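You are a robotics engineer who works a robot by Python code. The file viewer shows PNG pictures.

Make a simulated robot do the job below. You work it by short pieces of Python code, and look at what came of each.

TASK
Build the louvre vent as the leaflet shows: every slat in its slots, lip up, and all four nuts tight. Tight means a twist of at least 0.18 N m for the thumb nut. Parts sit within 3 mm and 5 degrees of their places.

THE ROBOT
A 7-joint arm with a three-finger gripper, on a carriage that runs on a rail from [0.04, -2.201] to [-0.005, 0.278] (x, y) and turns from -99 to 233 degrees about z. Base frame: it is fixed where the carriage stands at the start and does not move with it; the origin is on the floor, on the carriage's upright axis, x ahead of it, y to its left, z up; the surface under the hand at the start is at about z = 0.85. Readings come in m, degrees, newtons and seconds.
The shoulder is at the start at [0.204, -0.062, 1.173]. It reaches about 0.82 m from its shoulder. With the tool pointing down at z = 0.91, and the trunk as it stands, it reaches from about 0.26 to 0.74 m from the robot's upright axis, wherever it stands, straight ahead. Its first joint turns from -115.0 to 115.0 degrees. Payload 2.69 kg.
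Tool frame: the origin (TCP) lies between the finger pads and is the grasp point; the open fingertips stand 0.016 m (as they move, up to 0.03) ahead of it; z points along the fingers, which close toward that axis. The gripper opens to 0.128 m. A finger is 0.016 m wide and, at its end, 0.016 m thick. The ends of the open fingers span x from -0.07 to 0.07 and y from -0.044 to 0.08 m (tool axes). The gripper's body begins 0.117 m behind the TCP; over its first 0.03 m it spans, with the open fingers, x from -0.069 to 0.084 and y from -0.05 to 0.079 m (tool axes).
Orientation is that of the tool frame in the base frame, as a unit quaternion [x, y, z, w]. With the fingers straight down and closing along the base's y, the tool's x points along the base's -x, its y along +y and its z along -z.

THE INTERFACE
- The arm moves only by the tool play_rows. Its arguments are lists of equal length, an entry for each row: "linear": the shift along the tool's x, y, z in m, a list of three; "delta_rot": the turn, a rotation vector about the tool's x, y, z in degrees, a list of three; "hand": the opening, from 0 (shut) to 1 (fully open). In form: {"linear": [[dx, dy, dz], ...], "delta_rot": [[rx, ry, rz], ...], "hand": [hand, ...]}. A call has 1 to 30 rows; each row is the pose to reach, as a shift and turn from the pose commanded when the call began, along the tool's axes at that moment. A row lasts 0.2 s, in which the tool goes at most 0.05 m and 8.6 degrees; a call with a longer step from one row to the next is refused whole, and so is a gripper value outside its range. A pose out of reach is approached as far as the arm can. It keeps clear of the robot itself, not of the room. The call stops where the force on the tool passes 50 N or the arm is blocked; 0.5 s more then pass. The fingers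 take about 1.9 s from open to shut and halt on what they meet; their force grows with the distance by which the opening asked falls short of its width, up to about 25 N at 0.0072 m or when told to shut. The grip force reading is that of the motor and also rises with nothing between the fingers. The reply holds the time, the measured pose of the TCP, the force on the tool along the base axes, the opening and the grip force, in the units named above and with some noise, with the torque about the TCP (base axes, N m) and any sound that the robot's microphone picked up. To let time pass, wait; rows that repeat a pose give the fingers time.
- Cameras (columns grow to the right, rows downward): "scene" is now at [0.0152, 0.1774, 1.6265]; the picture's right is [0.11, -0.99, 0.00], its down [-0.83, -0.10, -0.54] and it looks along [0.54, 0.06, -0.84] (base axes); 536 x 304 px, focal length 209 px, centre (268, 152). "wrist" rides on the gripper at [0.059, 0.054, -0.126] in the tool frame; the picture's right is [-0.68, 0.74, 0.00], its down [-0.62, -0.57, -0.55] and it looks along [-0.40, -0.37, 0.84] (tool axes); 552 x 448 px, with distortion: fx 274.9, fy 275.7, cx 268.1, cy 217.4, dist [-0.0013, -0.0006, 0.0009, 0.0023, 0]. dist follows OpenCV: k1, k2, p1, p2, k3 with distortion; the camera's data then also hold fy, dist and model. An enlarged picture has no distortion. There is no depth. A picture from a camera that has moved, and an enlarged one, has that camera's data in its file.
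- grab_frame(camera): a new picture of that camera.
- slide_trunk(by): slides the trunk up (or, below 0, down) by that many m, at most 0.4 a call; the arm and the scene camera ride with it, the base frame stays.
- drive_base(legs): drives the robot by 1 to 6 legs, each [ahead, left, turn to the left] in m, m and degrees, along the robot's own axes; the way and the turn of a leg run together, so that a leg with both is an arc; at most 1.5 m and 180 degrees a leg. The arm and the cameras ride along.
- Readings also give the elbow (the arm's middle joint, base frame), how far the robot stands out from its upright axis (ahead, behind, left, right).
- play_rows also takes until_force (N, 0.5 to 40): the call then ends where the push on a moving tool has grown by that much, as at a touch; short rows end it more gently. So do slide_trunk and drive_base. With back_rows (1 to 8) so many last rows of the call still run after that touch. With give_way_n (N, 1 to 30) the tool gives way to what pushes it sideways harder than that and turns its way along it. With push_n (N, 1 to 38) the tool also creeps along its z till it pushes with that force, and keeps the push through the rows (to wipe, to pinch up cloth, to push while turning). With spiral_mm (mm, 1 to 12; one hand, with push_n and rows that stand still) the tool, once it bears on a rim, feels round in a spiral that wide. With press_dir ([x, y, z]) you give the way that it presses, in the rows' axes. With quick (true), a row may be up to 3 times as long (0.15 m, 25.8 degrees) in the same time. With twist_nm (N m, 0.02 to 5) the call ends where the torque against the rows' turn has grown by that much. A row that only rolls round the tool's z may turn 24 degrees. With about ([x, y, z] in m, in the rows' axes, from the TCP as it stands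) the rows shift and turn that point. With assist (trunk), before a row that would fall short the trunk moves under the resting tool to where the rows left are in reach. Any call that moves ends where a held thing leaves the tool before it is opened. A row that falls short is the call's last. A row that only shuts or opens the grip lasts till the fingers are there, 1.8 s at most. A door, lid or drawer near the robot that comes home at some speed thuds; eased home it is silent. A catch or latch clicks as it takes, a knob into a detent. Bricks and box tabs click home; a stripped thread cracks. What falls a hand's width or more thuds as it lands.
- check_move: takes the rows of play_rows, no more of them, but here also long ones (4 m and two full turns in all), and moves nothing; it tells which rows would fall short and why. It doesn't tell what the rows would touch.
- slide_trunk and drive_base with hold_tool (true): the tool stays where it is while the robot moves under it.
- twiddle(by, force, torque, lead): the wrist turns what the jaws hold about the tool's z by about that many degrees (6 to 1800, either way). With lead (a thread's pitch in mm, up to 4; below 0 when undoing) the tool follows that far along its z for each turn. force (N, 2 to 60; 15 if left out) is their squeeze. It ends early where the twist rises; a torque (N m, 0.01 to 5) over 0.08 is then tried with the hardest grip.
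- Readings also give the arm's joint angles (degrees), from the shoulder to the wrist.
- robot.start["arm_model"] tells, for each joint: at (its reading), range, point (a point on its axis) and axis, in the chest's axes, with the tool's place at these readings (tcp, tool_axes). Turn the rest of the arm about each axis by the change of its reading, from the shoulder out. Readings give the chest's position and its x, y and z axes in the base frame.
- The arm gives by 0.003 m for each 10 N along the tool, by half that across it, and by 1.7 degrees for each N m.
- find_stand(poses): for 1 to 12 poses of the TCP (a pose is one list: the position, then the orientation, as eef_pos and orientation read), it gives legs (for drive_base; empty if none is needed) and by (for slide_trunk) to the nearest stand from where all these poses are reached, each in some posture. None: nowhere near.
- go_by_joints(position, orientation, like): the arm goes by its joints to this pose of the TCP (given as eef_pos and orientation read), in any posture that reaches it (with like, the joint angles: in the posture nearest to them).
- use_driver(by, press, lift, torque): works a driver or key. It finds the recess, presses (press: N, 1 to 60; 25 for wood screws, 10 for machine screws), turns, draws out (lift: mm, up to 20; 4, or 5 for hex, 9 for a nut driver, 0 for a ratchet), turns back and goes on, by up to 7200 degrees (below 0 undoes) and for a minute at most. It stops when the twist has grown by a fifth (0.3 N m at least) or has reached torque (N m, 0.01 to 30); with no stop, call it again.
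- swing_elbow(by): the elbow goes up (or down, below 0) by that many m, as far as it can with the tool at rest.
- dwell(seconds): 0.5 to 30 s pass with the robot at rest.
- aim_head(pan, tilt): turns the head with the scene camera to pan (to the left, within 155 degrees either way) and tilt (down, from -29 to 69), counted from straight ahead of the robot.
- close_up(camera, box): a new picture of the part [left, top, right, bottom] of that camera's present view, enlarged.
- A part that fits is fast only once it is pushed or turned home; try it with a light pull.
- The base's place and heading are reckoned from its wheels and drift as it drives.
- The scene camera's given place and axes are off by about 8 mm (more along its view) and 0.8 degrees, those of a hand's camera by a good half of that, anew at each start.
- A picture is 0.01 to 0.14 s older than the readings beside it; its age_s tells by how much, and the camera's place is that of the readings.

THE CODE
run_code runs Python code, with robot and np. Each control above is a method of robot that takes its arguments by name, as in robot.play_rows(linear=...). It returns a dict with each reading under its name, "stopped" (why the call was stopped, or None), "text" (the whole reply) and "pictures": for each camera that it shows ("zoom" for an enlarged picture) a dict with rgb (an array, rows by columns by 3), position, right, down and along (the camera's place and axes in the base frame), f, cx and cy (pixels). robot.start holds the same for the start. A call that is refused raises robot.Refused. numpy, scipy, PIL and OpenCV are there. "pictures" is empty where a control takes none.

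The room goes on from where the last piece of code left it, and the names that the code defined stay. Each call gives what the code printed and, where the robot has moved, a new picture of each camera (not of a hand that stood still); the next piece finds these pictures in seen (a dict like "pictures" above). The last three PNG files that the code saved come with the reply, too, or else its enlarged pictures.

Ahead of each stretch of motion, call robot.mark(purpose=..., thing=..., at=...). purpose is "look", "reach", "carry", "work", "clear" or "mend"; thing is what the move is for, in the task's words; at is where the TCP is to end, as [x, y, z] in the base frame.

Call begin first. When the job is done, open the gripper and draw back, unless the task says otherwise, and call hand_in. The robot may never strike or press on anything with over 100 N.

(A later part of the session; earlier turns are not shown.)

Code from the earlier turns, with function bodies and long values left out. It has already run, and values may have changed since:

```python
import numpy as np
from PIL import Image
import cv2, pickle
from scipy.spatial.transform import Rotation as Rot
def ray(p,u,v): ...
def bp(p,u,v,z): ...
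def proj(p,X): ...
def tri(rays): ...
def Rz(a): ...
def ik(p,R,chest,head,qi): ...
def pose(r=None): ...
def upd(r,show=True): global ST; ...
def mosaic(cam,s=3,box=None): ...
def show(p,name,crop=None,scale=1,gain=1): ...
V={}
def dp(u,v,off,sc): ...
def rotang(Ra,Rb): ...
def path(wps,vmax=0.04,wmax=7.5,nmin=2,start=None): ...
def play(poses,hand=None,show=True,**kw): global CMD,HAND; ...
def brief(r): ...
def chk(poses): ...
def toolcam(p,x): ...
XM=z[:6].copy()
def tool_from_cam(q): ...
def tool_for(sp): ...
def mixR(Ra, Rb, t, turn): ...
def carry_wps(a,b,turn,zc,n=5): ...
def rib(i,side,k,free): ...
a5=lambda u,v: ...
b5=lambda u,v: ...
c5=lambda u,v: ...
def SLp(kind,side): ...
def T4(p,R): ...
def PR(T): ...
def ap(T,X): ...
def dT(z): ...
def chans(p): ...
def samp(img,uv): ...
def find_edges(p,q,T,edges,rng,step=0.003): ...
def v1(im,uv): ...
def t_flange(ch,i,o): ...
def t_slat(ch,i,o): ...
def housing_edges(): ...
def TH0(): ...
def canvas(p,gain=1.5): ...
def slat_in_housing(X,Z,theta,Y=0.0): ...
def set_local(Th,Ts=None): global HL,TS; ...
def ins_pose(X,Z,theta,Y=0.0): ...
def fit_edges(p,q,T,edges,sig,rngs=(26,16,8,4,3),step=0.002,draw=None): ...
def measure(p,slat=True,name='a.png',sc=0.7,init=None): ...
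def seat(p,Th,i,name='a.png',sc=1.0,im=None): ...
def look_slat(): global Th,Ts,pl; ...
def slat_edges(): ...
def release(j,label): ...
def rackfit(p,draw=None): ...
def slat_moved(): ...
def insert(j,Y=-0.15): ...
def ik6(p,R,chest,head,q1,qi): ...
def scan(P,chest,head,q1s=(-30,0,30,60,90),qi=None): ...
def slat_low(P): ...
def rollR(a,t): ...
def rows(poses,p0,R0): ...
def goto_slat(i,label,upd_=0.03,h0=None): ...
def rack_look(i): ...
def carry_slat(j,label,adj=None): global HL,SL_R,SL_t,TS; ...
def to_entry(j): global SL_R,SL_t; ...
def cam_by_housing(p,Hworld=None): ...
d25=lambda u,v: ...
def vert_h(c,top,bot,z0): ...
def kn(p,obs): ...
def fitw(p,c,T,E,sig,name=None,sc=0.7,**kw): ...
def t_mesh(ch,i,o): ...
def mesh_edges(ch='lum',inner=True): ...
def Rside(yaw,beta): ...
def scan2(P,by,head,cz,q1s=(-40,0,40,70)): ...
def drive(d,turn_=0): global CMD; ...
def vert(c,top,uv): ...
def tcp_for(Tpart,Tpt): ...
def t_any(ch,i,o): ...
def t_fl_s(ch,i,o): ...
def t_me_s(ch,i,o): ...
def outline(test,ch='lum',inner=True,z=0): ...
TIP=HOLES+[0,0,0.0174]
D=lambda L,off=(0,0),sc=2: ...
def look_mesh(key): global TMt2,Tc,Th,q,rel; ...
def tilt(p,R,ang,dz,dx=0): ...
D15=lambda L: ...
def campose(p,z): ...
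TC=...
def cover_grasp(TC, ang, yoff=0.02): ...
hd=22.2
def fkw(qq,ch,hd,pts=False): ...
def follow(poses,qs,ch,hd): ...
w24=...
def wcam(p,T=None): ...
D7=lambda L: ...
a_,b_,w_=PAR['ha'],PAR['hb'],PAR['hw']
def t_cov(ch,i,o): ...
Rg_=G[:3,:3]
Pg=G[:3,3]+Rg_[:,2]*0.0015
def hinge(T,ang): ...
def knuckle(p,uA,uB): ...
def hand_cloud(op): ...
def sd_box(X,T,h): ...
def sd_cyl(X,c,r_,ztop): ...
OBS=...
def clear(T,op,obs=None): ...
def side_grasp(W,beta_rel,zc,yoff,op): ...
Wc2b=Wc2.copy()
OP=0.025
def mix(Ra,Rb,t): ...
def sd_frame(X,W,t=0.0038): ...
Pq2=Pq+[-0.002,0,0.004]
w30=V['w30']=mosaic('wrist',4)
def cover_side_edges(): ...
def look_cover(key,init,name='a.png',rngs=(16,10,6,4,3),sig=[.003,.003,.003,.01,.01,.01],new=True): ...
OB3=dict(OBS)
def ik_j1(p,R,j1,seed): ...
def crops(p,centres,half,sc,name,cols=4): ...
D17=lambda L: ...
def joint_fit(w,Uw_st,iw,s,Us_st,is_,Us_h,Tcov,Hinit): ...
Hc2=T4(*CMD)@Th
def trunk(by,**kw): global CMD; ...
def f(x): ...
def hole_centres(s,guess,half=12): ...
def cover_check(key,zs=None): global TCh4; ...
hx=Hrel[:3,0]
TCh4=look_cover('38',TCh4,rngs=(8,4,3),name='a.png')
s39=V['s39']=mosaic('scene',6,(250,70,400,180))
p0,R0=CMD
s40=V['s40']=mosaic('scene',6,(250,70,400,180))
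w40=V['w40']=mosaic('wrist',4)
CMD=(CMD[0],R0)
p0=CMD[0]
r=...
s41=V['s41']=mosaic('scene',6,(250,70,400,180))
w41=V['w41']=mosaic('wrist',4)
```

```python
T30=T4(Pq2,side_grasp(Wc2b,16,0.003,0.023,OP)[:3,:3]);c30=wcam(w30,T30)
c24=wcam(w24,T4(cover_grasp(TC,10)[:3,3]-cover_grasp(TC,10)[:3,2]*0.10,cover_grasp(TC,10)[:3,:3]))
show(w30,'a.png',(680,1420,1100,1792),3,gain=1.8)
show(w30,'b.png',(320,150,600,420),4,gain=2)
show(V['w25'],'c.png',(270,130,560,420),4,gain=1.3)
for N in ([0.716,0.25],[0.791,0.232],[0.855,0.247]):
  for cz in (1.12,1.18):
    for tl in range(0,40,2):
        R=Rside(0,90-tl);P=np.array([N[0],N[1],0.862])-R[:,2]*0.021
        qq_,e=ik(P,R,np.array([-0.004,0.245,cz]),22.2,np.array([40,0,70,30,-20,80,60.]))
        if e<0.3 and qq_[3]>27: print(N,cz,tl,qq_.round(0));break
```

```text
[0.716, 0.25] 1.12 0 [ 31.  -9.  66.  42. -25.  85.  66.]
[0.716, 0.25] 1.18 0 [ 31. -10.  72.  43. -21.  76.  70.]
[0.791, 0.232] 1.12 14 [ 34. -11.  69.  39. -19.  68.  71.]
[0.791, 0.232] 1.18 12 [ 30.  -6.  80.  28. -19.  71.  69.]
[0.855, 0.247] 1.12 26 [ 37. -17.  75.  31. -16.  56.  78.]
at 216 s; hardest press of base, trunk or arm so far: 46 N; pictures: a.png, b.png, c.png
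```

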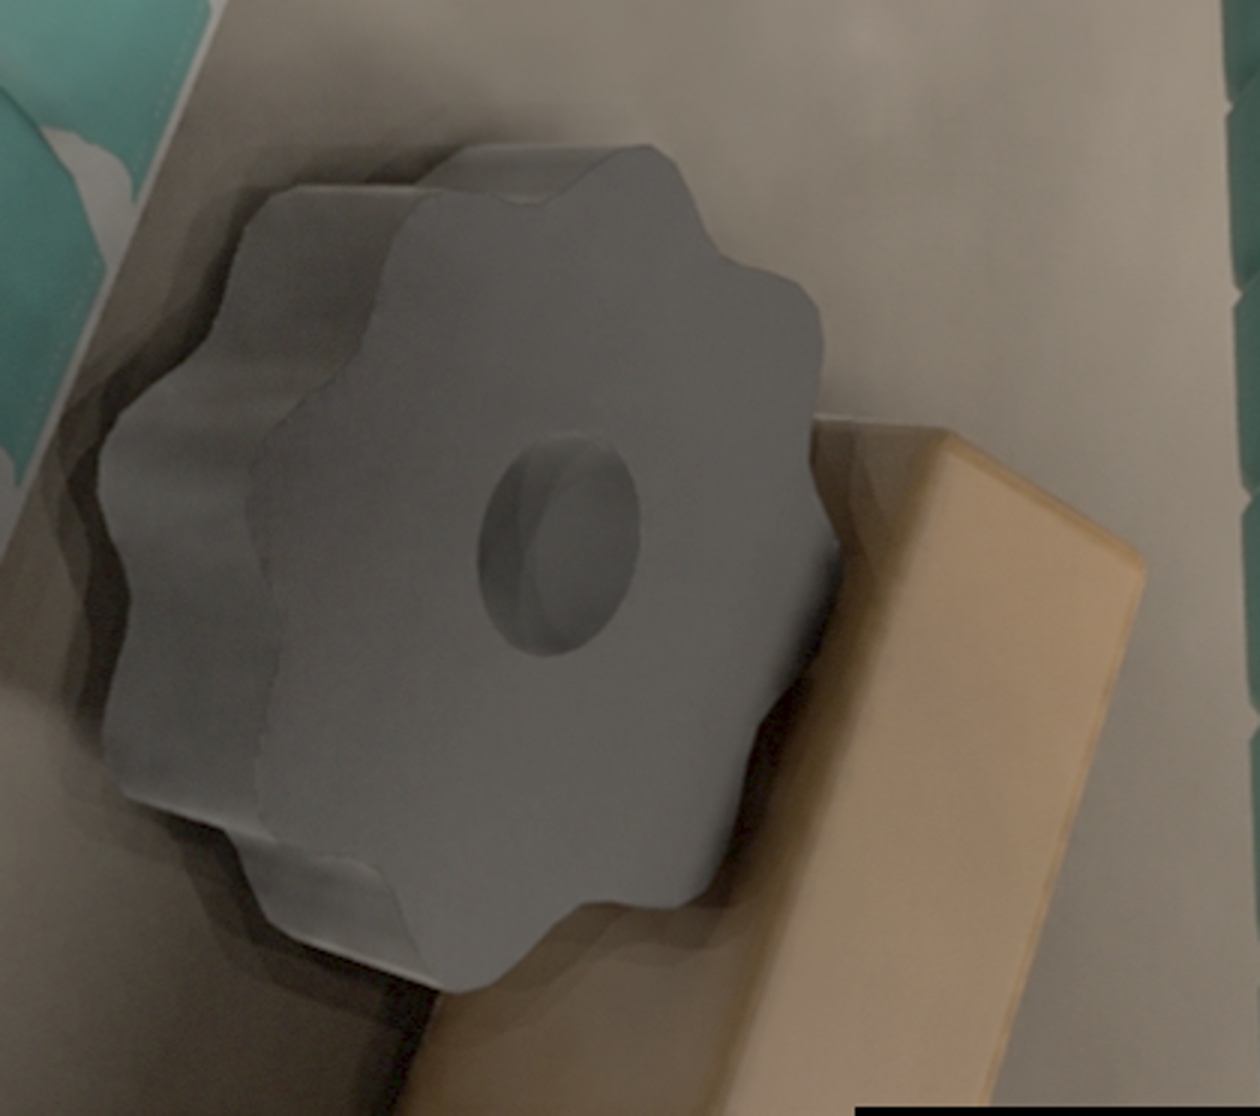

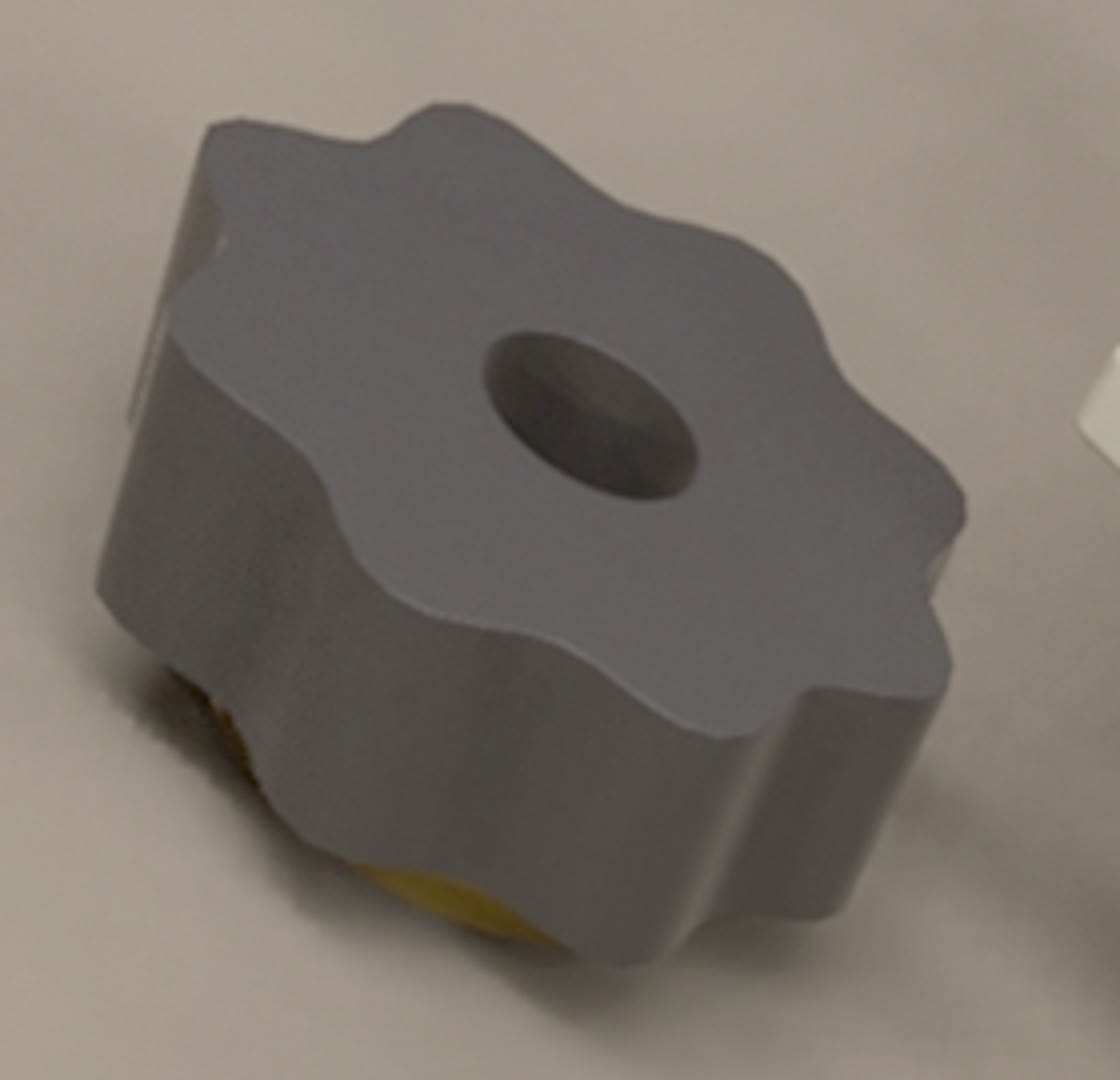

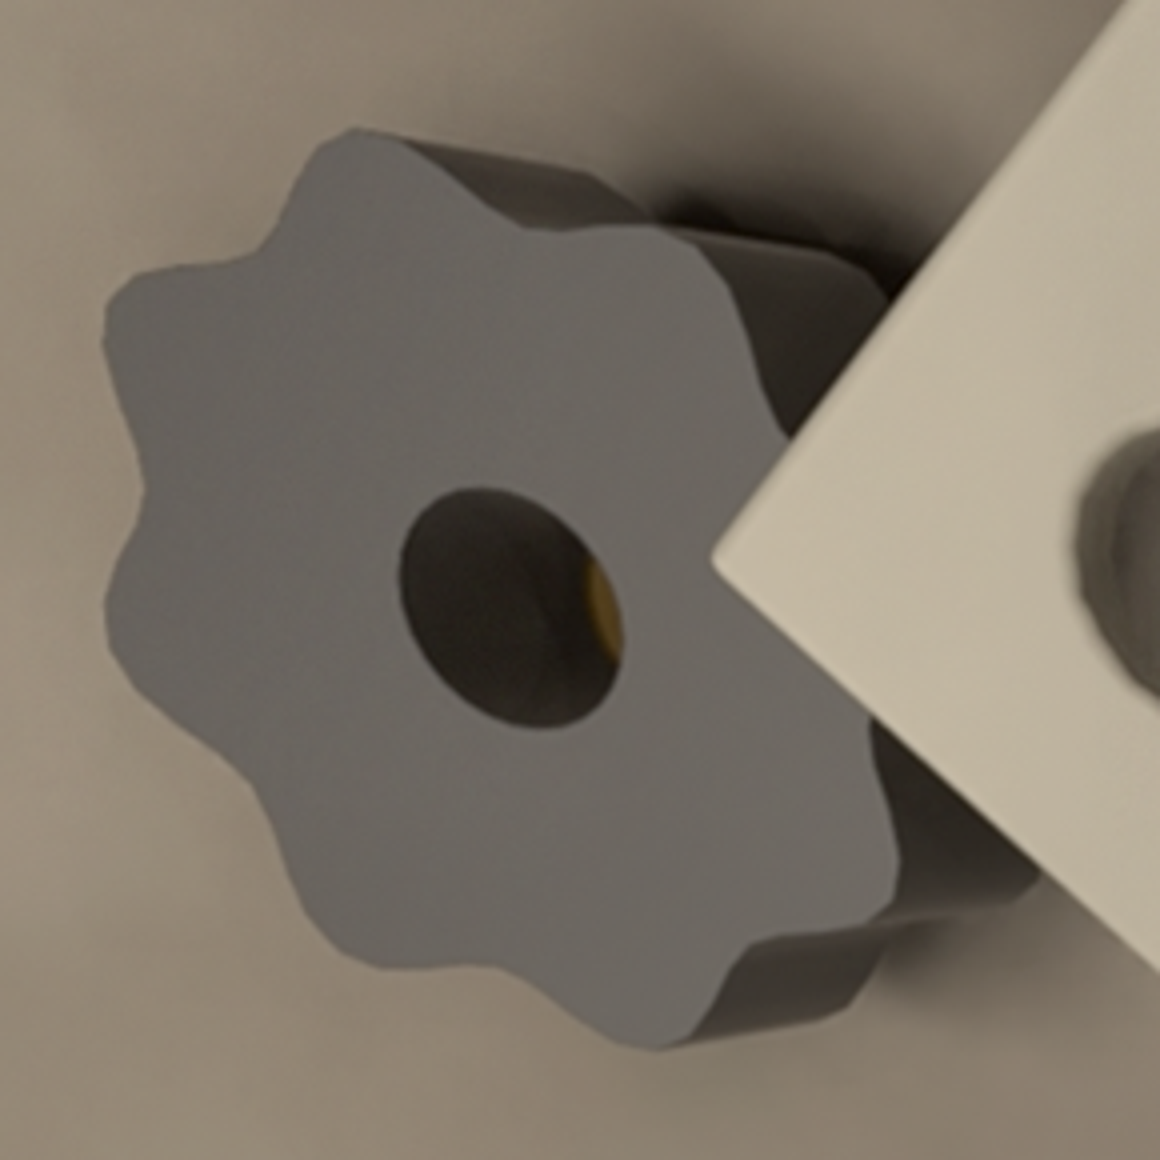

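```python
c25=wcam(V['w25'],T4(Pg,Rg_))
X2,res=tri([ray(c30,*dp(591,416,(320,150),4)),ray(c25,*dp(512,608,(270,130),4)),ray(c24,*D7([(455,160)])[0])]);print(X2,res)
zt=X2[2]
cN=bp(c25,*dp(512,608,(270,130),4),zt)
for nm,L in (('lobes',[(350,130),(115,290),(106,620),(350,955),(665,1048),(893,895),(690,240)]),('valleys',[(262,250),(145,490),(250,780),(490,965),(755,945),(530,230)]),('bore',[(400,575),(485,487),(625,640),(540,728)])):
    P=np.array([bp(c25,*dp(u,v,(270,130),4),zt) for u,v in L])-cN;print(nm,(np.linalg.norm(P[:,:2],axis=1)*1000).round(1),np.degrees(np.arctan2(P[:,1],P[:,0])).round(0))
A_=bp(c30,*dp(722,738,(320,150),4),zt);print('knob height',zt-vert(c30,A_,dp(628,966,(320,150),4))[2])
A_=bp(c30,*dp(945,690,(320,150),4),zt);print('knob height',zt-vert(c30,A_,dp(832,915,(320,150),4))[2])
cN30=bp(c30,*dp(591,416,(320,150),4),zt)
for zb in (0.851,0.852):
    P=np.array([bp(c30,*dp(u,v,(320,150),4),zb) for u,v in[(400,897),(470,930),(540,945),(212,710)]])-cN30;print('boss radius',zb,(np.linalg.norm(P[:,:2],axis=1)*1000).round(1))
print('N1',bp(c30,*dp(558,543,(680,1420),3),zt),'batten',[bp(c30,*dp(u,v,(680,1420),3),zt+0.003) for u,v in[(947,432),(1145,558),(722,1110)]])
P=np.array([bp(c30,*dp(u,v,(680,1420),3),zt) for u,v in[(655,146),(812,295),(842,565),(695,900),(455,992),(425,200)]])-bp(c30,*dp(558,543,(680,1420),3),zt);print((np.linalg.norm(P[:,:2],axis=1)*1000).round(1),np.degrees(np.arctan2(P[:,1],P[:,0])).round(0))
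```

```text
[0.7166 0.2502 0.866 ] [0.00034507199560961235, 0.0005437035311760541, 0.0006388116040423]
lobes [12.9 12.9 12.8 12.9 12.9 12.9 12.9] [  58.  101.  144. -166. -121.  -77.   13.]
valleys [10.8 10.9 10.9 11.  11.  10.8] [  79.  126.  170. -146. -100.   34.]
bore [3.4 3.4 3.4 3.4] [ 127.   51.  -52. -128.]
knob height 0.01173899381147736
knob height 0.012239864133668621
boss radius 0.851 [ 9.9 10.   9.8  9.3]
boss radius 0.852 [10.9 11.  10.7  9.9]
N1 [0.6096 0.1075 0.866 ] batten [array([0.6191, 0.0952, 0.869 ]), array([0.6194, 0.0842, 0.869 ]), array([0.5978, 0.0944, 0.869 ])]
[13.  13.  12.7 13.  12.9 12.8] [  13.  -28.  -70. -122. -166.   58.]
at 216 s; hardest press of base, trunk or arm so far: 46 N; pictures: none, as the robot has not moved
```

```python
N1=np.array([0.6096,0.1075,0.866])
robot.mark(purpose='reach',thing='thumb nut',at=[0.609,0.113,0.884])
p0,R0=CMD
pp=path([(p0+[-0.002,0,0.045],R0),(np.array([0.44,0.365,1.01]),Rside(-4,8)),(np.array([0.56,0.30,1.04]),Rside(3,17)),(np.array([0.66,0.17,1.05]),Rside(10,27))],vmax=0.04)
OB3['housing']=lambda X:sd_box(X,Hc2@T4([0,0,-0.019],np.eye(3)),[a_,b_,0.0255])
print(len(pp),chk(pp),[min(v[0] for v in clear(T4(p,R),0.03,OB3).values()) for p,R in pp])
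r=play(pp,hand=np.interp(np.arange(len(pp)),[0,2,len(pp)-1],[0.113,0.113,0.29]));print(r['stopped'])
qm=np.array(r['joint angles']);ch=np.array(r['chest position']);cand=[]
for ze in (0.97,1.0):
  for yaw in (80,):
    E=np.array([0.609,0.113,ze]);RE=Rside(yaw,90)
    for j1 in (qm[0],qm[0]+20):
        qe,e=ik(E,RE,ch,hd,np.array([j1,qm[1]-(j1-qm[0]),40,90,-15,50,-10.]))
        X=np.array([fkw(qm+(qe-qm)*t,ch,hd)[:3,3] for t in np.linspace(0,1,21)])
        print(ze,yaw,qe.round(0),round(e,1),'min',X.min(0).round(3),'max',X.max(0).round(3));cand.append((E,RE,qe,e,X))
```

```text
13 every row is in reach [12.2, 35.7, 60.6, 77.6, 90.6, 100.8, 107.3, 111.1, 111.2, 108.2, 113.5, 115.8, 117.0]
time_s: 219.7 | eef_pos: [0.6612, 0.1717, 1.0495] | ft_force: [-0.5, -0.5, 0.7] | wrist_torque: [-0.01, 0.01, -0.01] | grip_width: 0.0403 | grasp_force: 0.0 | joint angles: [-37.2, 67.5, 38.4, 131.2, -3.0, -62.4, 110.7] | joints allow a turn about the tool's z of: [60.0, -280.0] | hardest press of base, trunk or arm so far: 46 N | stops so far: 2 err mm [ 1.2  1.7 -0.5] deg [-0.16 -0.02 -0.11]
None
0.97 80 [-27.  53.  49.  76. -17.  64. -12.] 0.0 min [0.609 0.094 0.953] max [0.68  0.17  1.049]
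0.97 80 [-16.  41.  45.  84. -16.  59.  -8.] 0.0 min [0.609 0.099 0.955] max [0.679 0.17  1.049]
1.0 80 [-25.  52.  46.  75. -19.  69. -14.] 0.0 min [0.609 0.092 0.971] max [0.681 0.17  1.049]
1.0 80 [-15.  40.  42.  83. -17.  64. -10.] 0.0 min [0.609 0.097 0.973] max [0.68  0.17  1.049]
at 220 s; hardest press of base, trunk or arm so far: 46 N; pictures: scene, wrist
```

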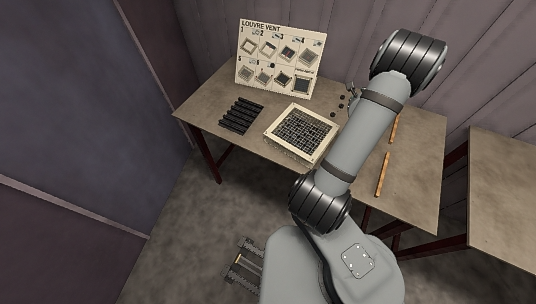

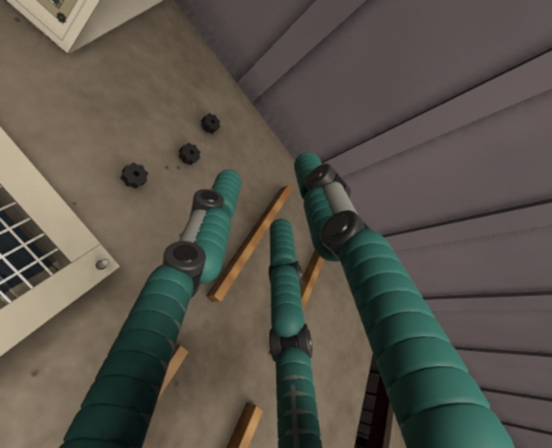

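```python
def gbj(E,RE,qe):
    global CMD
    r=upd(robot.go_by_joints(position=np.array(E).tolist(),orientation=Rot.from_matrix(RE).as_quat().tolist(),like=list(map(float,qe))),False)
    m=pose();print(brief(r),'err',((m[0]-E)*1000).round(1),round(rotang(m[1],RE),2));CMD=(np.array(E),RE) if np.linalg.norm(m[0]-E)<0.005 else m;return r
E,RE,qe,e,X=cand[0];r=gbj(E,RE,qe)
w42=V['w42']=mosaic('wrist',4);c42=wcam(w42);im=w42['rgb'].copy()
u=proj(c42,N1)[0];print(u);cv2.drawMarker(im,(int(u[0]),int(u[1])),(255,0,0),cv2.MARKER_CROSS,20,1);show(im,'a.png',None,0.7)
```

```text
time_s: 222.9 | eef_pos: [0.6081, 0.1135, 0.971] | ft_force: [-0.1, 0.2, 0.9] | wrist_torque: [-0.02, -0.05, 0.02] | grip_width: 0.0378 | grasp_force: 0.0 | joint angles: [-24.0, 50.5, 48.1, 78.4, -16.8, 62.6, -11.3] | hardest press of base, trunk or arm so far: 46 N | stops so far: 2 err [-0.9  0.5  1. ] 0.16
[1071.3717  629.3596]
at 223 s; hardest press of base, trunk or arm so far: 46 N; pictures: scene, wrist, a.png
```

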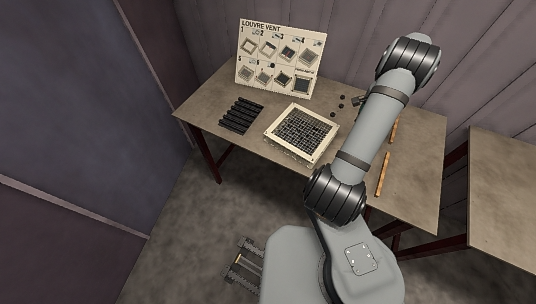

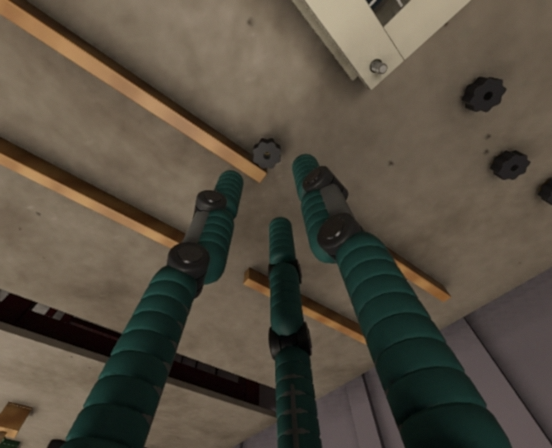

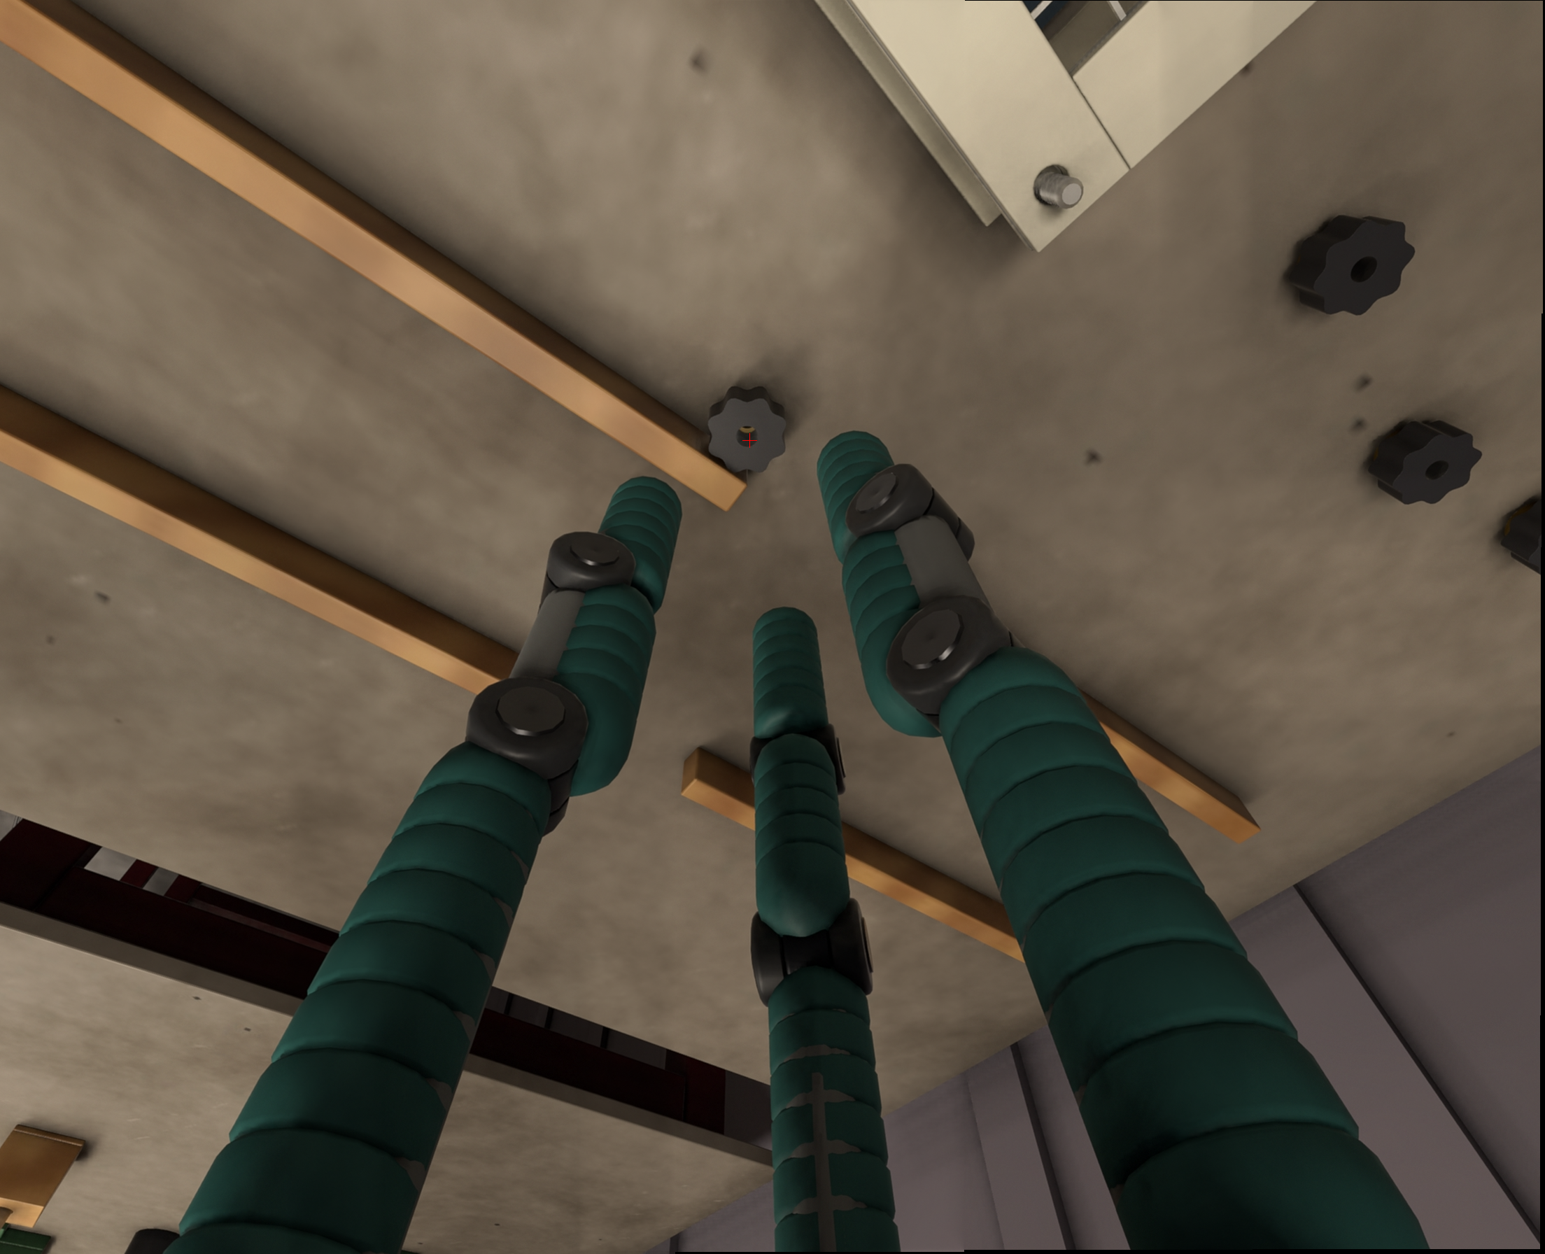

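```python
from scipy.optimize import minimize
from scipy.ndimage import gaussian_filter,map_coordinates
TH_=np.radians(np.arange(0,360,2.5))
def nut_pts(phi):
    r_=0.01188+0.00102*np.cos(8*(TH_-phi));O=np.c_[r_*np.cos(TH_),r_*np.sin(TH_),0*TH_]
    B=np.c_[0.0034*np.cos(TH_[::3]),0.0034*np.sin(TH_[::3]),0*TH_[::3]];return O,B
def fit_nut(p,c,T,search=0.003,freez=False,freetilt=False,name=None,sc=4):
    """T: frame of the nut's top face (z = nut's axis) in the frame of camera c"""
    u0=proj(c,T[:3,3])[0];rad=c['f']*0.013/((T[:3,3]-c['position'])@c['along']);hf=int(rad*2.1)
    x0,y0=int(u0[0])-hf,int(u0[1])-hf
    rgb=np.array(Image.fromarray(p['rgb']).crop((x0,y0,x0+2*hf,y0+2*hf))).astype(np.float32);L=np.log(rgb.mean(2)+8)
    teal=cv2.dilate((gaussian_filter((rgb[...,1]-rgb[...,0])/(rgb.sum(2)+20),1.5)>0.06).astype(np.uint8),np.ones((5,5)))>0
    def grads(s): return gaussian_filter(L,s,order=(0,1))*~teal*s,gaussian_filter(L,s,order=(1,0))*~teal*s
    def score(x,g):
        Tn=T@dT(np.r_[x[0],x[1],x[3],x[4],x[5],0]);tot=0
        for P,wt in zip(nut_pts(x[2]),(1,1.5)):
            U=proj(c,ap(Tn,P))-[x0,y0];t=np.roll(U,-1,0)-np.roll(U,1,0);t/=np.linalg.norm(t,axis=1)[:,None]
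            gn=map_coordinates(g[0],U[:,::-1].T,order=1)*t[:,1]-map_coordinates(g[1],U[:,::-1].T,order=1)*t[:,0]
            tot+=wt*np.sqrt(np.abs(gn)+0.004).sum()
        return tot
    g=grads(max(1.5,rad/28));st=np.arange(-search,search+1e-6,0.0005)
    best=max((score([dx,dy,ph,0,0,0],g),dx,dy,ph) for dx in st for dy in st for ph in np.radians(np.arange(0,45,7.5)))
    x=np.r_[best[1:],0,0,0];fr=[0,1,2]+([3] if freez else [])+([4,5] if freetilt else []);scl=np.array([.0003,.0003,.04,.001,.03,.03])
    for s in (max(1.5,rad/28),1.2):
        g=grads(s)
        def fo(y): xx=x.copy();xx[fr]+=y*scl[fr];return -score(xx,g)
        y=minimize(fo,np.zeros(len(fr)),method='Nelder-Mead',options=dict(initial_simplex=np.vstack([np.zeros(len(fr)),np.eye(len(fr))]),xatol=.01,fatol=1e-4,maxiter=900)).x;x[fr]+=y*scl[fr]
    Tn=T@dT(np.r_[x[0],x[1],x[3],x[4],x[5],0])
    if name:
        k=max(1,int(900/(2*hf)));im=np.array(Image.fromarray(np.clip(255*(rgb/255)**0.55,0,255).astype(np.uint8)).resize((2*hf*k,2*hf*k),Image.BICUBIC)).copy()
        for P in nut_pts(x[2]):
            for u in (proj(c,ap(Tn,P))-[x0,y0]+.5)*k-.5: cv2.circle(im,(int(round(u[0])),int(round(u[1]))),1,(255,0,0),-1)
        Image.fromarray(im).save(name)
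    return Tn,np.degrees(x[2])%45
Tn,ph=fit_nut(w42,c42,T4(N1,np.eye(3)),name='a.png');print(Tn[:3,3],ph)
Tn2,ph2=fit_nut(w42,c42,T4(N1,np.eye(3)),freez=True);print(Tn2[:3,3],ph2)
print('batten',[bp(c42,*u,0.8695).round(4) for u in D7([(746,487),(728,511),(20,2),(560,357)])])
print('FR stud',bp(c42,*D7([(1070,192)])[0],0.9135),ap(Hc2,TIP[3]))
print('N2,N3',[bp(c42,*u,0.866).round(4) for u in D7([(1364,268),(1437,469)])])
```

```text
[0.608 0.108 0.866] 14.358261308472505
[0.6077 0.1084 0.867 ] 14.555128117819754
batten [array([0.6172, 0.0954, 0.8695]), array([0.6177, 0.0851, 0.8695]), array([0.4097, 0.0915, 0.8695]), array([0.5496, 0.0956, 0.8695])]
FR stud [0.619  0.2062 0.9135] [0.6193 0.2072 0.9143]
N2,N3 [array([0.7148, 0.2499, 0.866 ]), array([0.7903, 0.2324, 0.866 ])]
at 223 s; hardest press of base, trunk or arm so far: 46 N; pictures: a.png
```

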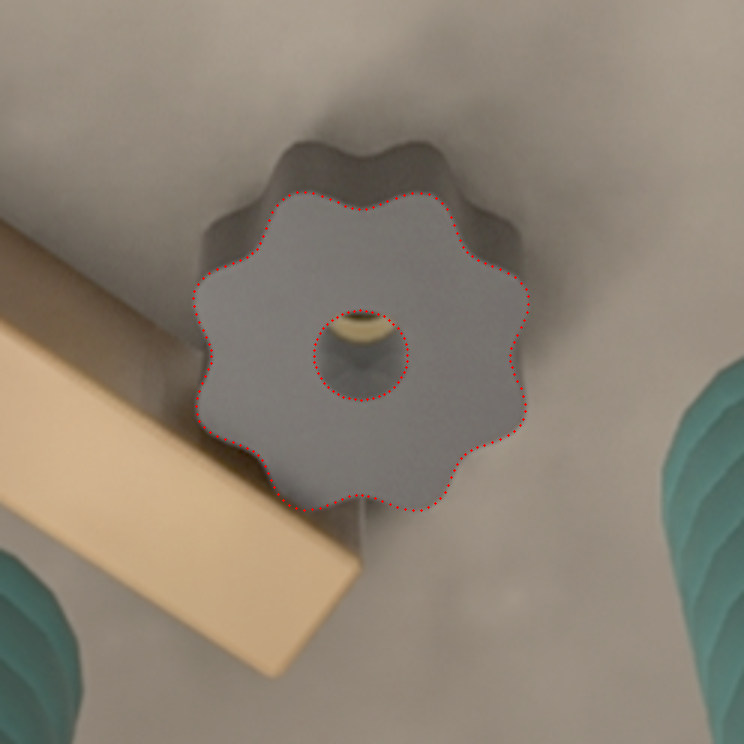

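```python
N1=np.array([0.6079,0.1082,0.8665]);Rn=Rside(64,90)
Pn=np.r_[N1[:2]+0.009*np.array([np.cos(np.radians(4)),np.sin(np.radians(4))]),0.8848]
OB4={'table':lambda X:X[:,2]-0.851,'batten':lambda X:sd_box(X,T4([0.5083,0.0882,0.860],Rz(1)),[0.109,0.0054,0.0095]),'nut':lambda X:sd_cyl(X,N1,0.0129,0.8665),'housing':OB3['housing'],'studs':OBS['studs']}
print(clear(T4(Pn,Rn),0.0495,OB4));print(clear(T4(Pn,Rn),0.025,OB4))
robot.mark(purpose='reach',thing='thumb nut',at=Pn.round(4).tolist())
pp=path([(Pn+[0,0,0.04],Rn),(Pn+[0,0,0.021],Rn)],vmax=0.025)
r=play(pp,hand=0.387)
w43=V['w43']=mosaic('wrist',4);c43=wcam(w43)
Tn,ph=fit_nut(w43,c43,T4(N1,np.eye(3)),freez=True,name='a.png');print(Tn[:3,3],ph);show(w43,'b.png',None,0.7)
```

```text
{'table': (3.8, 'Apad'), 'batten': (3.8, 'Bpad'), 'nut': (2.9, 'Bpad'), 'housing': (40.9, 'Ak1'), 'studs': (49.2, 'Ak1')}
{'table': (3.8, 'Apad'), 'batten': (3.2, 'Cpad'), 'nut': (-8.9, 'Bpad'), 'housing': (51.9, 'Ak1'), 'studs': (59.4, 'Ak1')}
time_s: 224.4 | eef_pos: [0.6168, 0.109, 0.9056] | ft_force: [0.7, -0.4, -1.3] | wrist_torque: [0.0, -0.02, -0.02] | grip_width: 0.0497 | grasp_force: 0.1 | joint angles: [-27.2, 54.8, 58.9, 72.8, -15.0, 56.4, 5.5] | joints allow a turn about the tool's z of: [170.0, -190.0] | hardest press of base, trunk or arm so far: 46 N | stops so far: 2 err mm [-0.1  0.2 -0.2] deg [0.03 0.11 0.12]
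[0.608  0.1091 0.8673] 14.344484771584364
at 224 s; hardest press of base, trunk or arm so far: 46 N; pictures: scene, wrist, a.png, b.png
```

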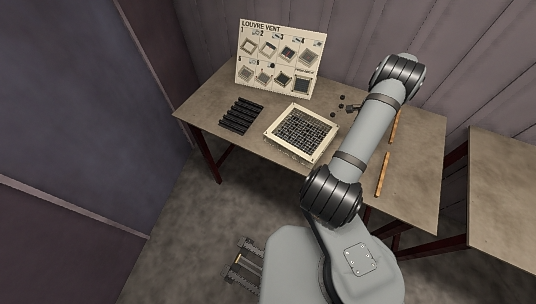

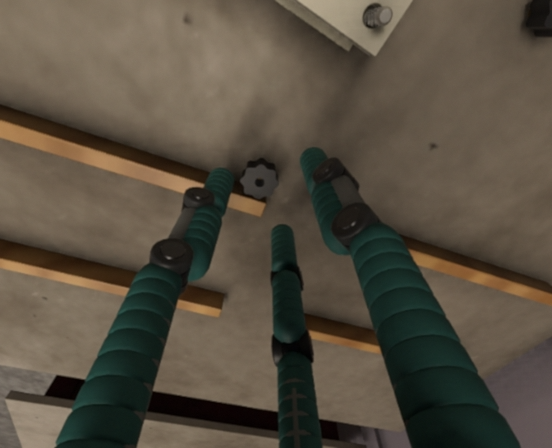

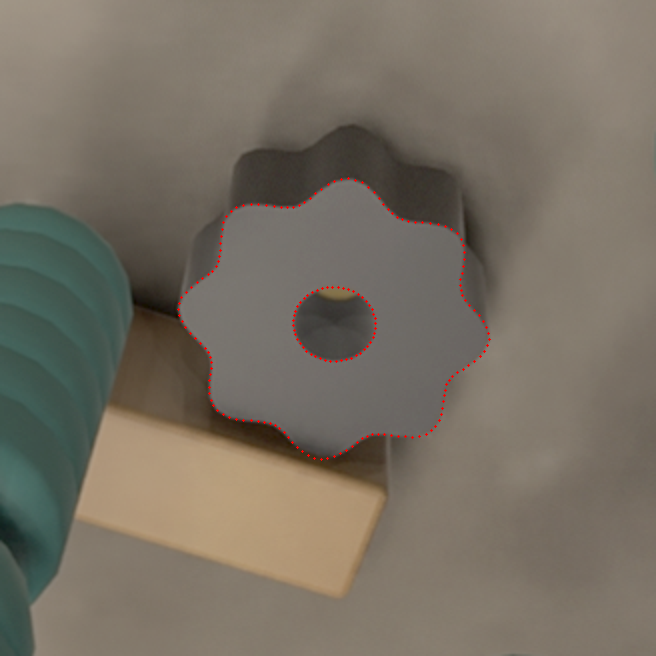

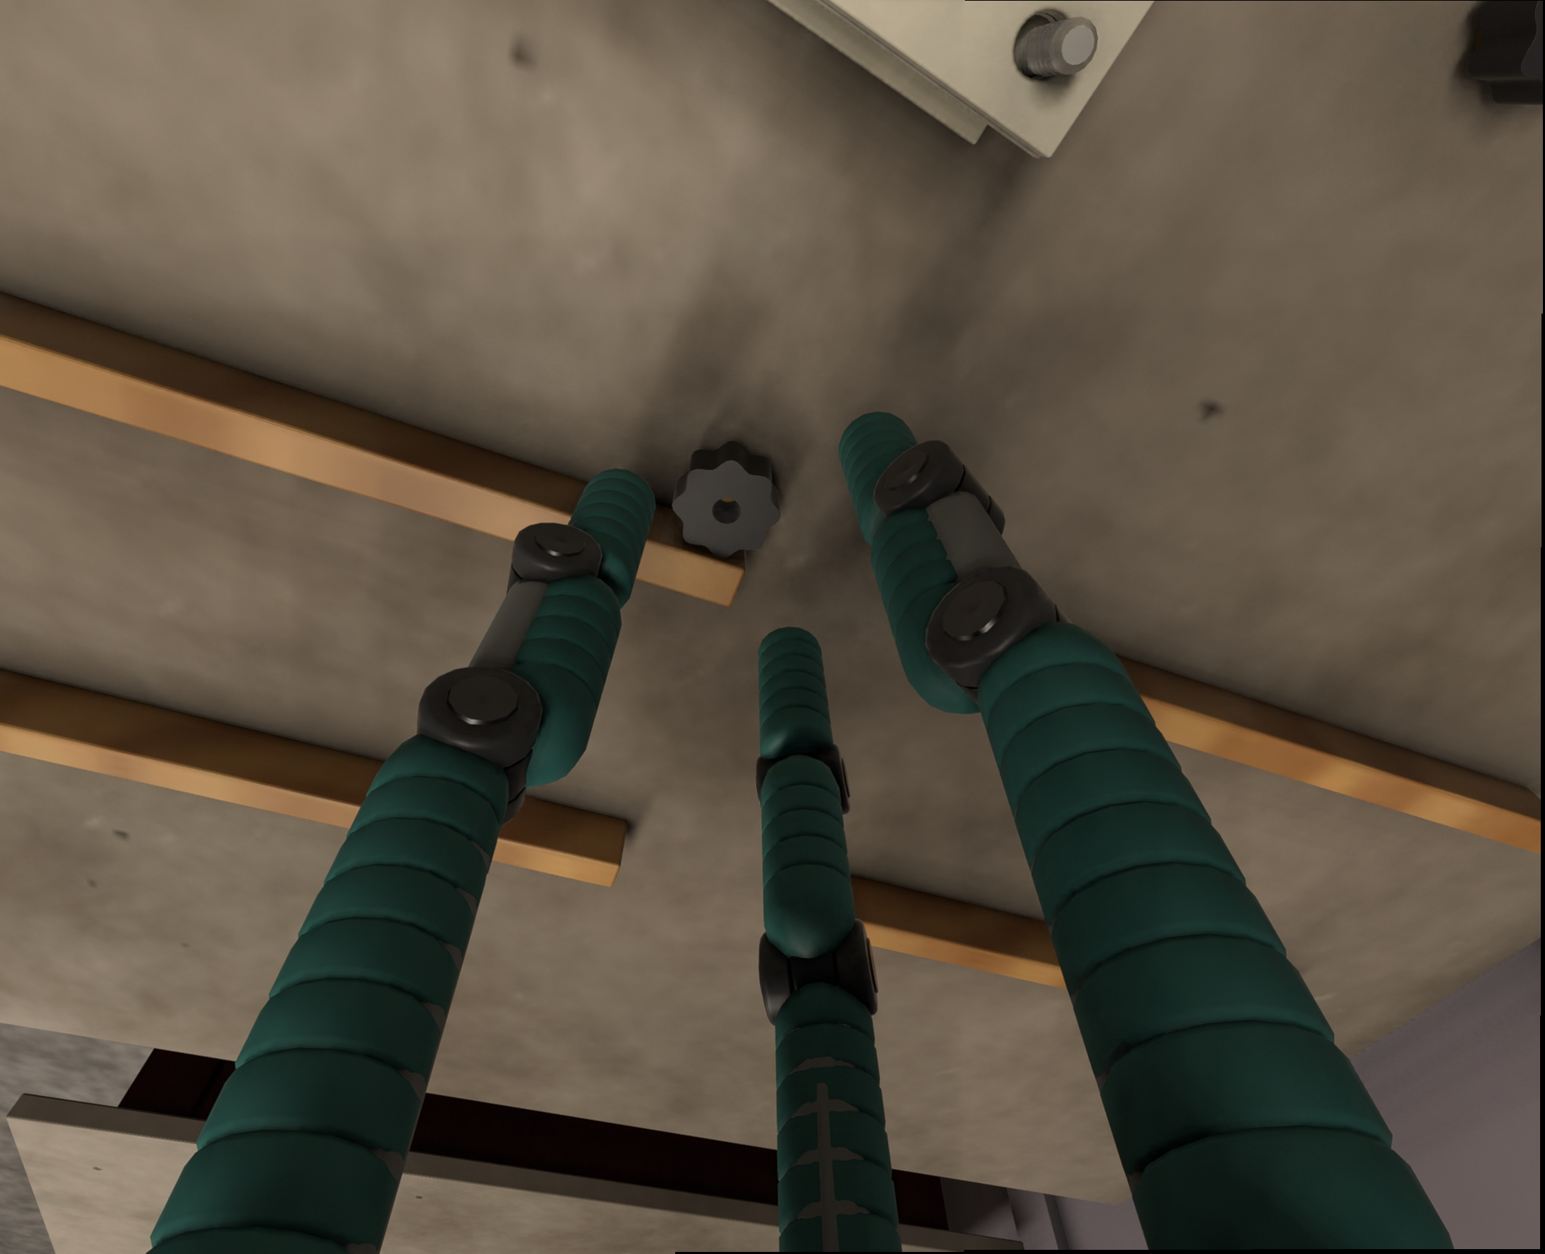

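```python
Pn=Pn+[0.0001,0.0009,0.0006]
r=play([(Pn+[0,0,d],Rn) for d in(0.016,0.011,0.006,0.002,0)],hand=0.387,until_force=3)
if r['stopped'] is None:
    r=play([CMD]*3,hand=[0.33,0.27,0.222])
w44=V['w44']=mosaic('wrist',4);q=toolcam(w44,XM)
Rnt=np.diag([1,-1,-1.])
Tnt,ph=fit_nut(w44,q,T4([0,0,0.0183],Rnt),search=0.005,name='a.png');print(Tnt[:3,3]*1000,ph);show(w44,'b.png',(700,450,1500,1150),1.5)
```

```text
time_s: 225.7 | eef_pos: [0.6168, 0.1105, 0.8845] | ft_force: [-0.4, 0.1, 0.1] | wrist_torque: [0.02, 0.01, 0.03] | grip_width: 0.0497 | grasp_force: 0.0 | joint angles: [-27.5, 55.1, 61.5, 72.5, -14.1, 53.5, 6.4] | joints allow a turn about the tool's z of: [170.0, -190.0] | hardest press of base, trunk or arm so far: 46 N | stops so far: 2 err mm [-0.2  0.8 -0.9] deg [ 0.09 -0.14  0.12]
time_s: 227.1 | eef_pos: [0.6167, 0.1106, 0.8846] | ft_force: [0.1, 0.5, -0.1] | mean force: [0.06, 0.17, 0.05] | wrist_torque: [-0.01, 0.02, -0.03] | grip_width: 0.0284 | grasp_force: 0.1 | joint angles: [-27.5, 55.1, 61.5, 72.6, -14.1, 53.5, 6.4] | joints allow a turn about the tool's z of: [170.0, -190.0] | hardest press of base, trunk or arm so far: 46 N | stops so far: 2 err mm [-0.3  0.9 -0.8] deg [ 0.09 -0.14  0.12]
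[ 1.7739 -0.8866 18.3   ] 42.24241779824444
at 227 s; hardest press of base, trunk or arm so far: 46 N; pictures: scene, wrist, a.png, b.png
```

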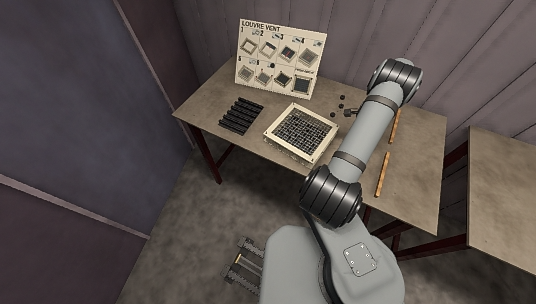

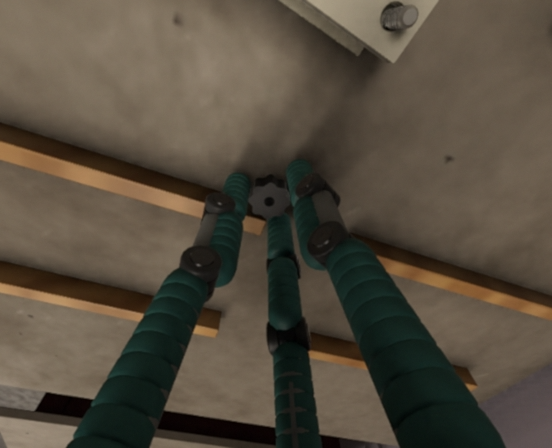

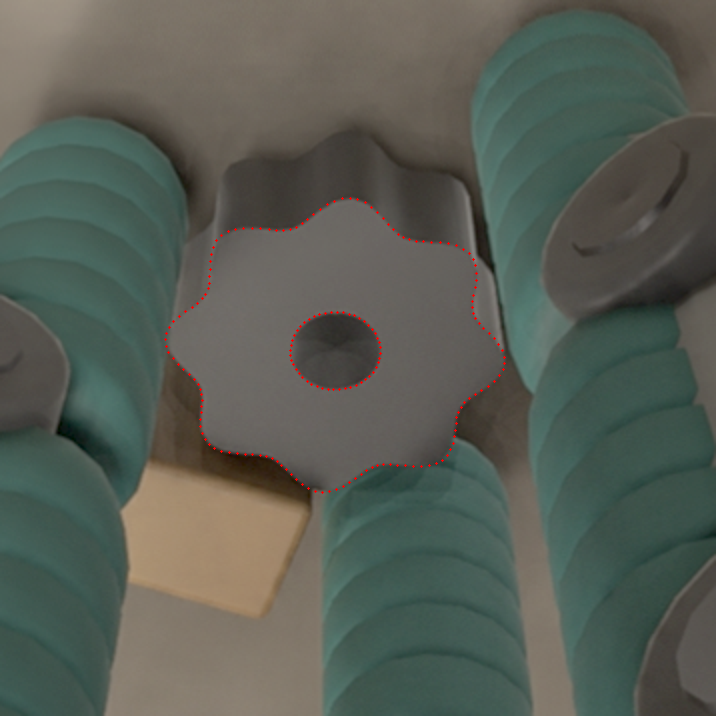

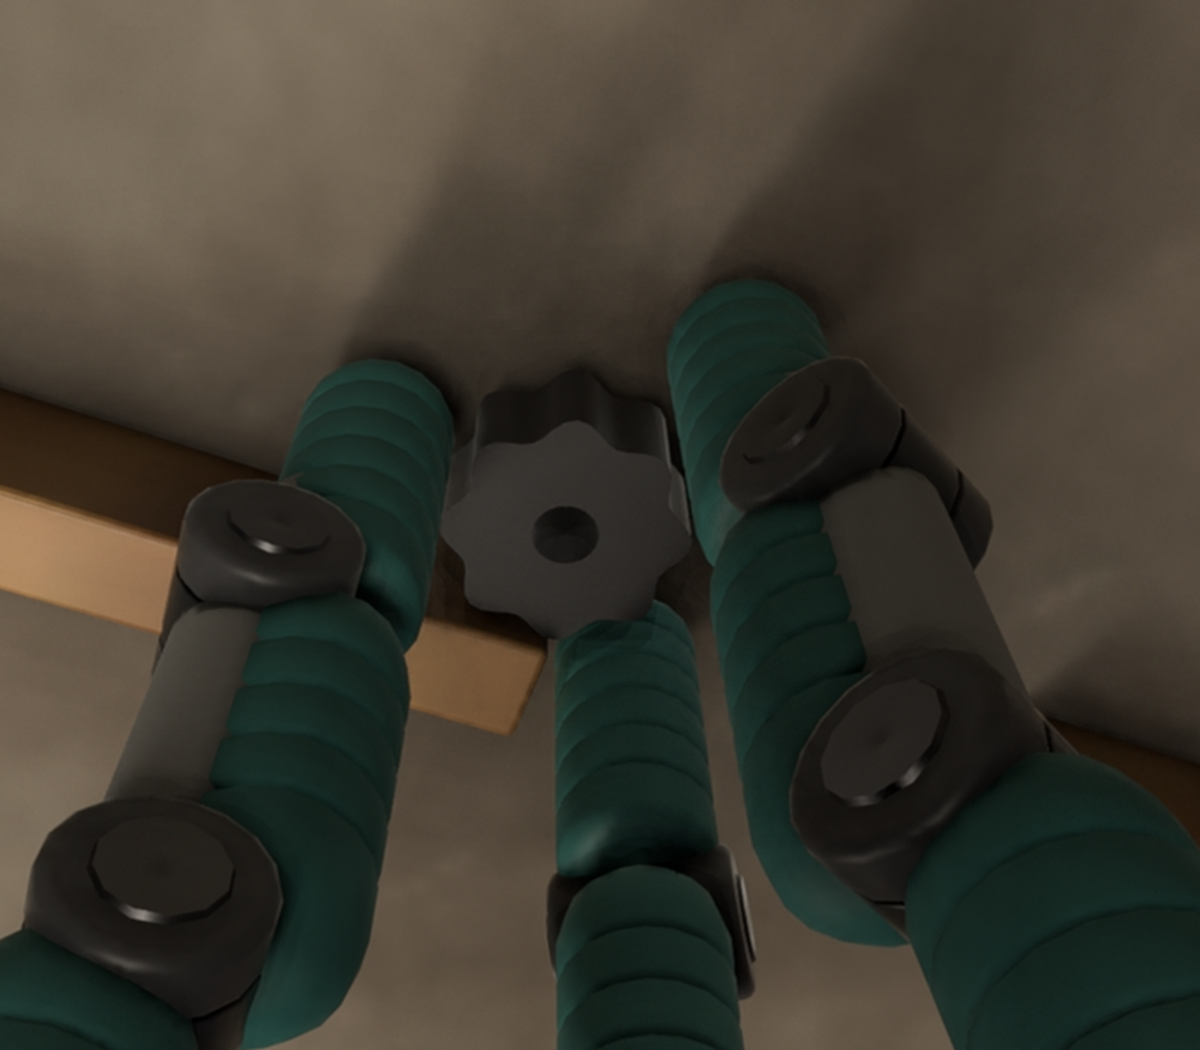

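```python
r=play([CMD],hand=0.0)
w45=V['w45']=mosaic('wrist',6,(222,150,318,240));q=toolcam(w45,XM)
Tnt,ph=fit_nut(w45,q,T4([0,0,0.0183],Rnt),search=0.003,name='a.png');print(Tnt[:3,3]*1000,ph)
print(fit_nut(w45,q,Tnt,search=0.0005,freez=True,freetilt=True)[0])
s45=V['s45']=mosaic('scene',5,(225,10,345,130));show(s45,'b.png',None,2)
```

```text
time_s: 232.3 | eef_pos: [0.6167, 0.1106, 0.8845] | ft_force: [0.3, -0.5, -0.2] | mean force: [-0.03, 0.11, -0.13] | wrist_torque: [0.01, -0.02, -0.01] | grip_width: 0.024 | grasp_force: 24.9 | joint angles: [-27.5, 55.1, 61.5, 72.6, -14.1, 53.5, 6.4] | joints allow a turn about the tool's z of: [170.0, -190.0] | hardest press of base, trunk or arm so far: 46 N | stops so far: 2 err mm [-0.3  0.9 -0.9] deg [ 0.09 -0.14  0.12]
[ 0.8299 -0.1783 18.3   ] 41.872014990790184
[[ 0.9995 -0.0006 -0.0318 -0.0001]
 [ 0.0006 -0.9993  0.0379 -0.0011]
 [-0.0318 -0.0379 -0.9988  0.0206]
 [ 0.      0.      0.      1.    ]]
at 242 s; hardest press of base, trunk or arm so far: 46 N; pictures: scene, wrist, a.png, b.png
```

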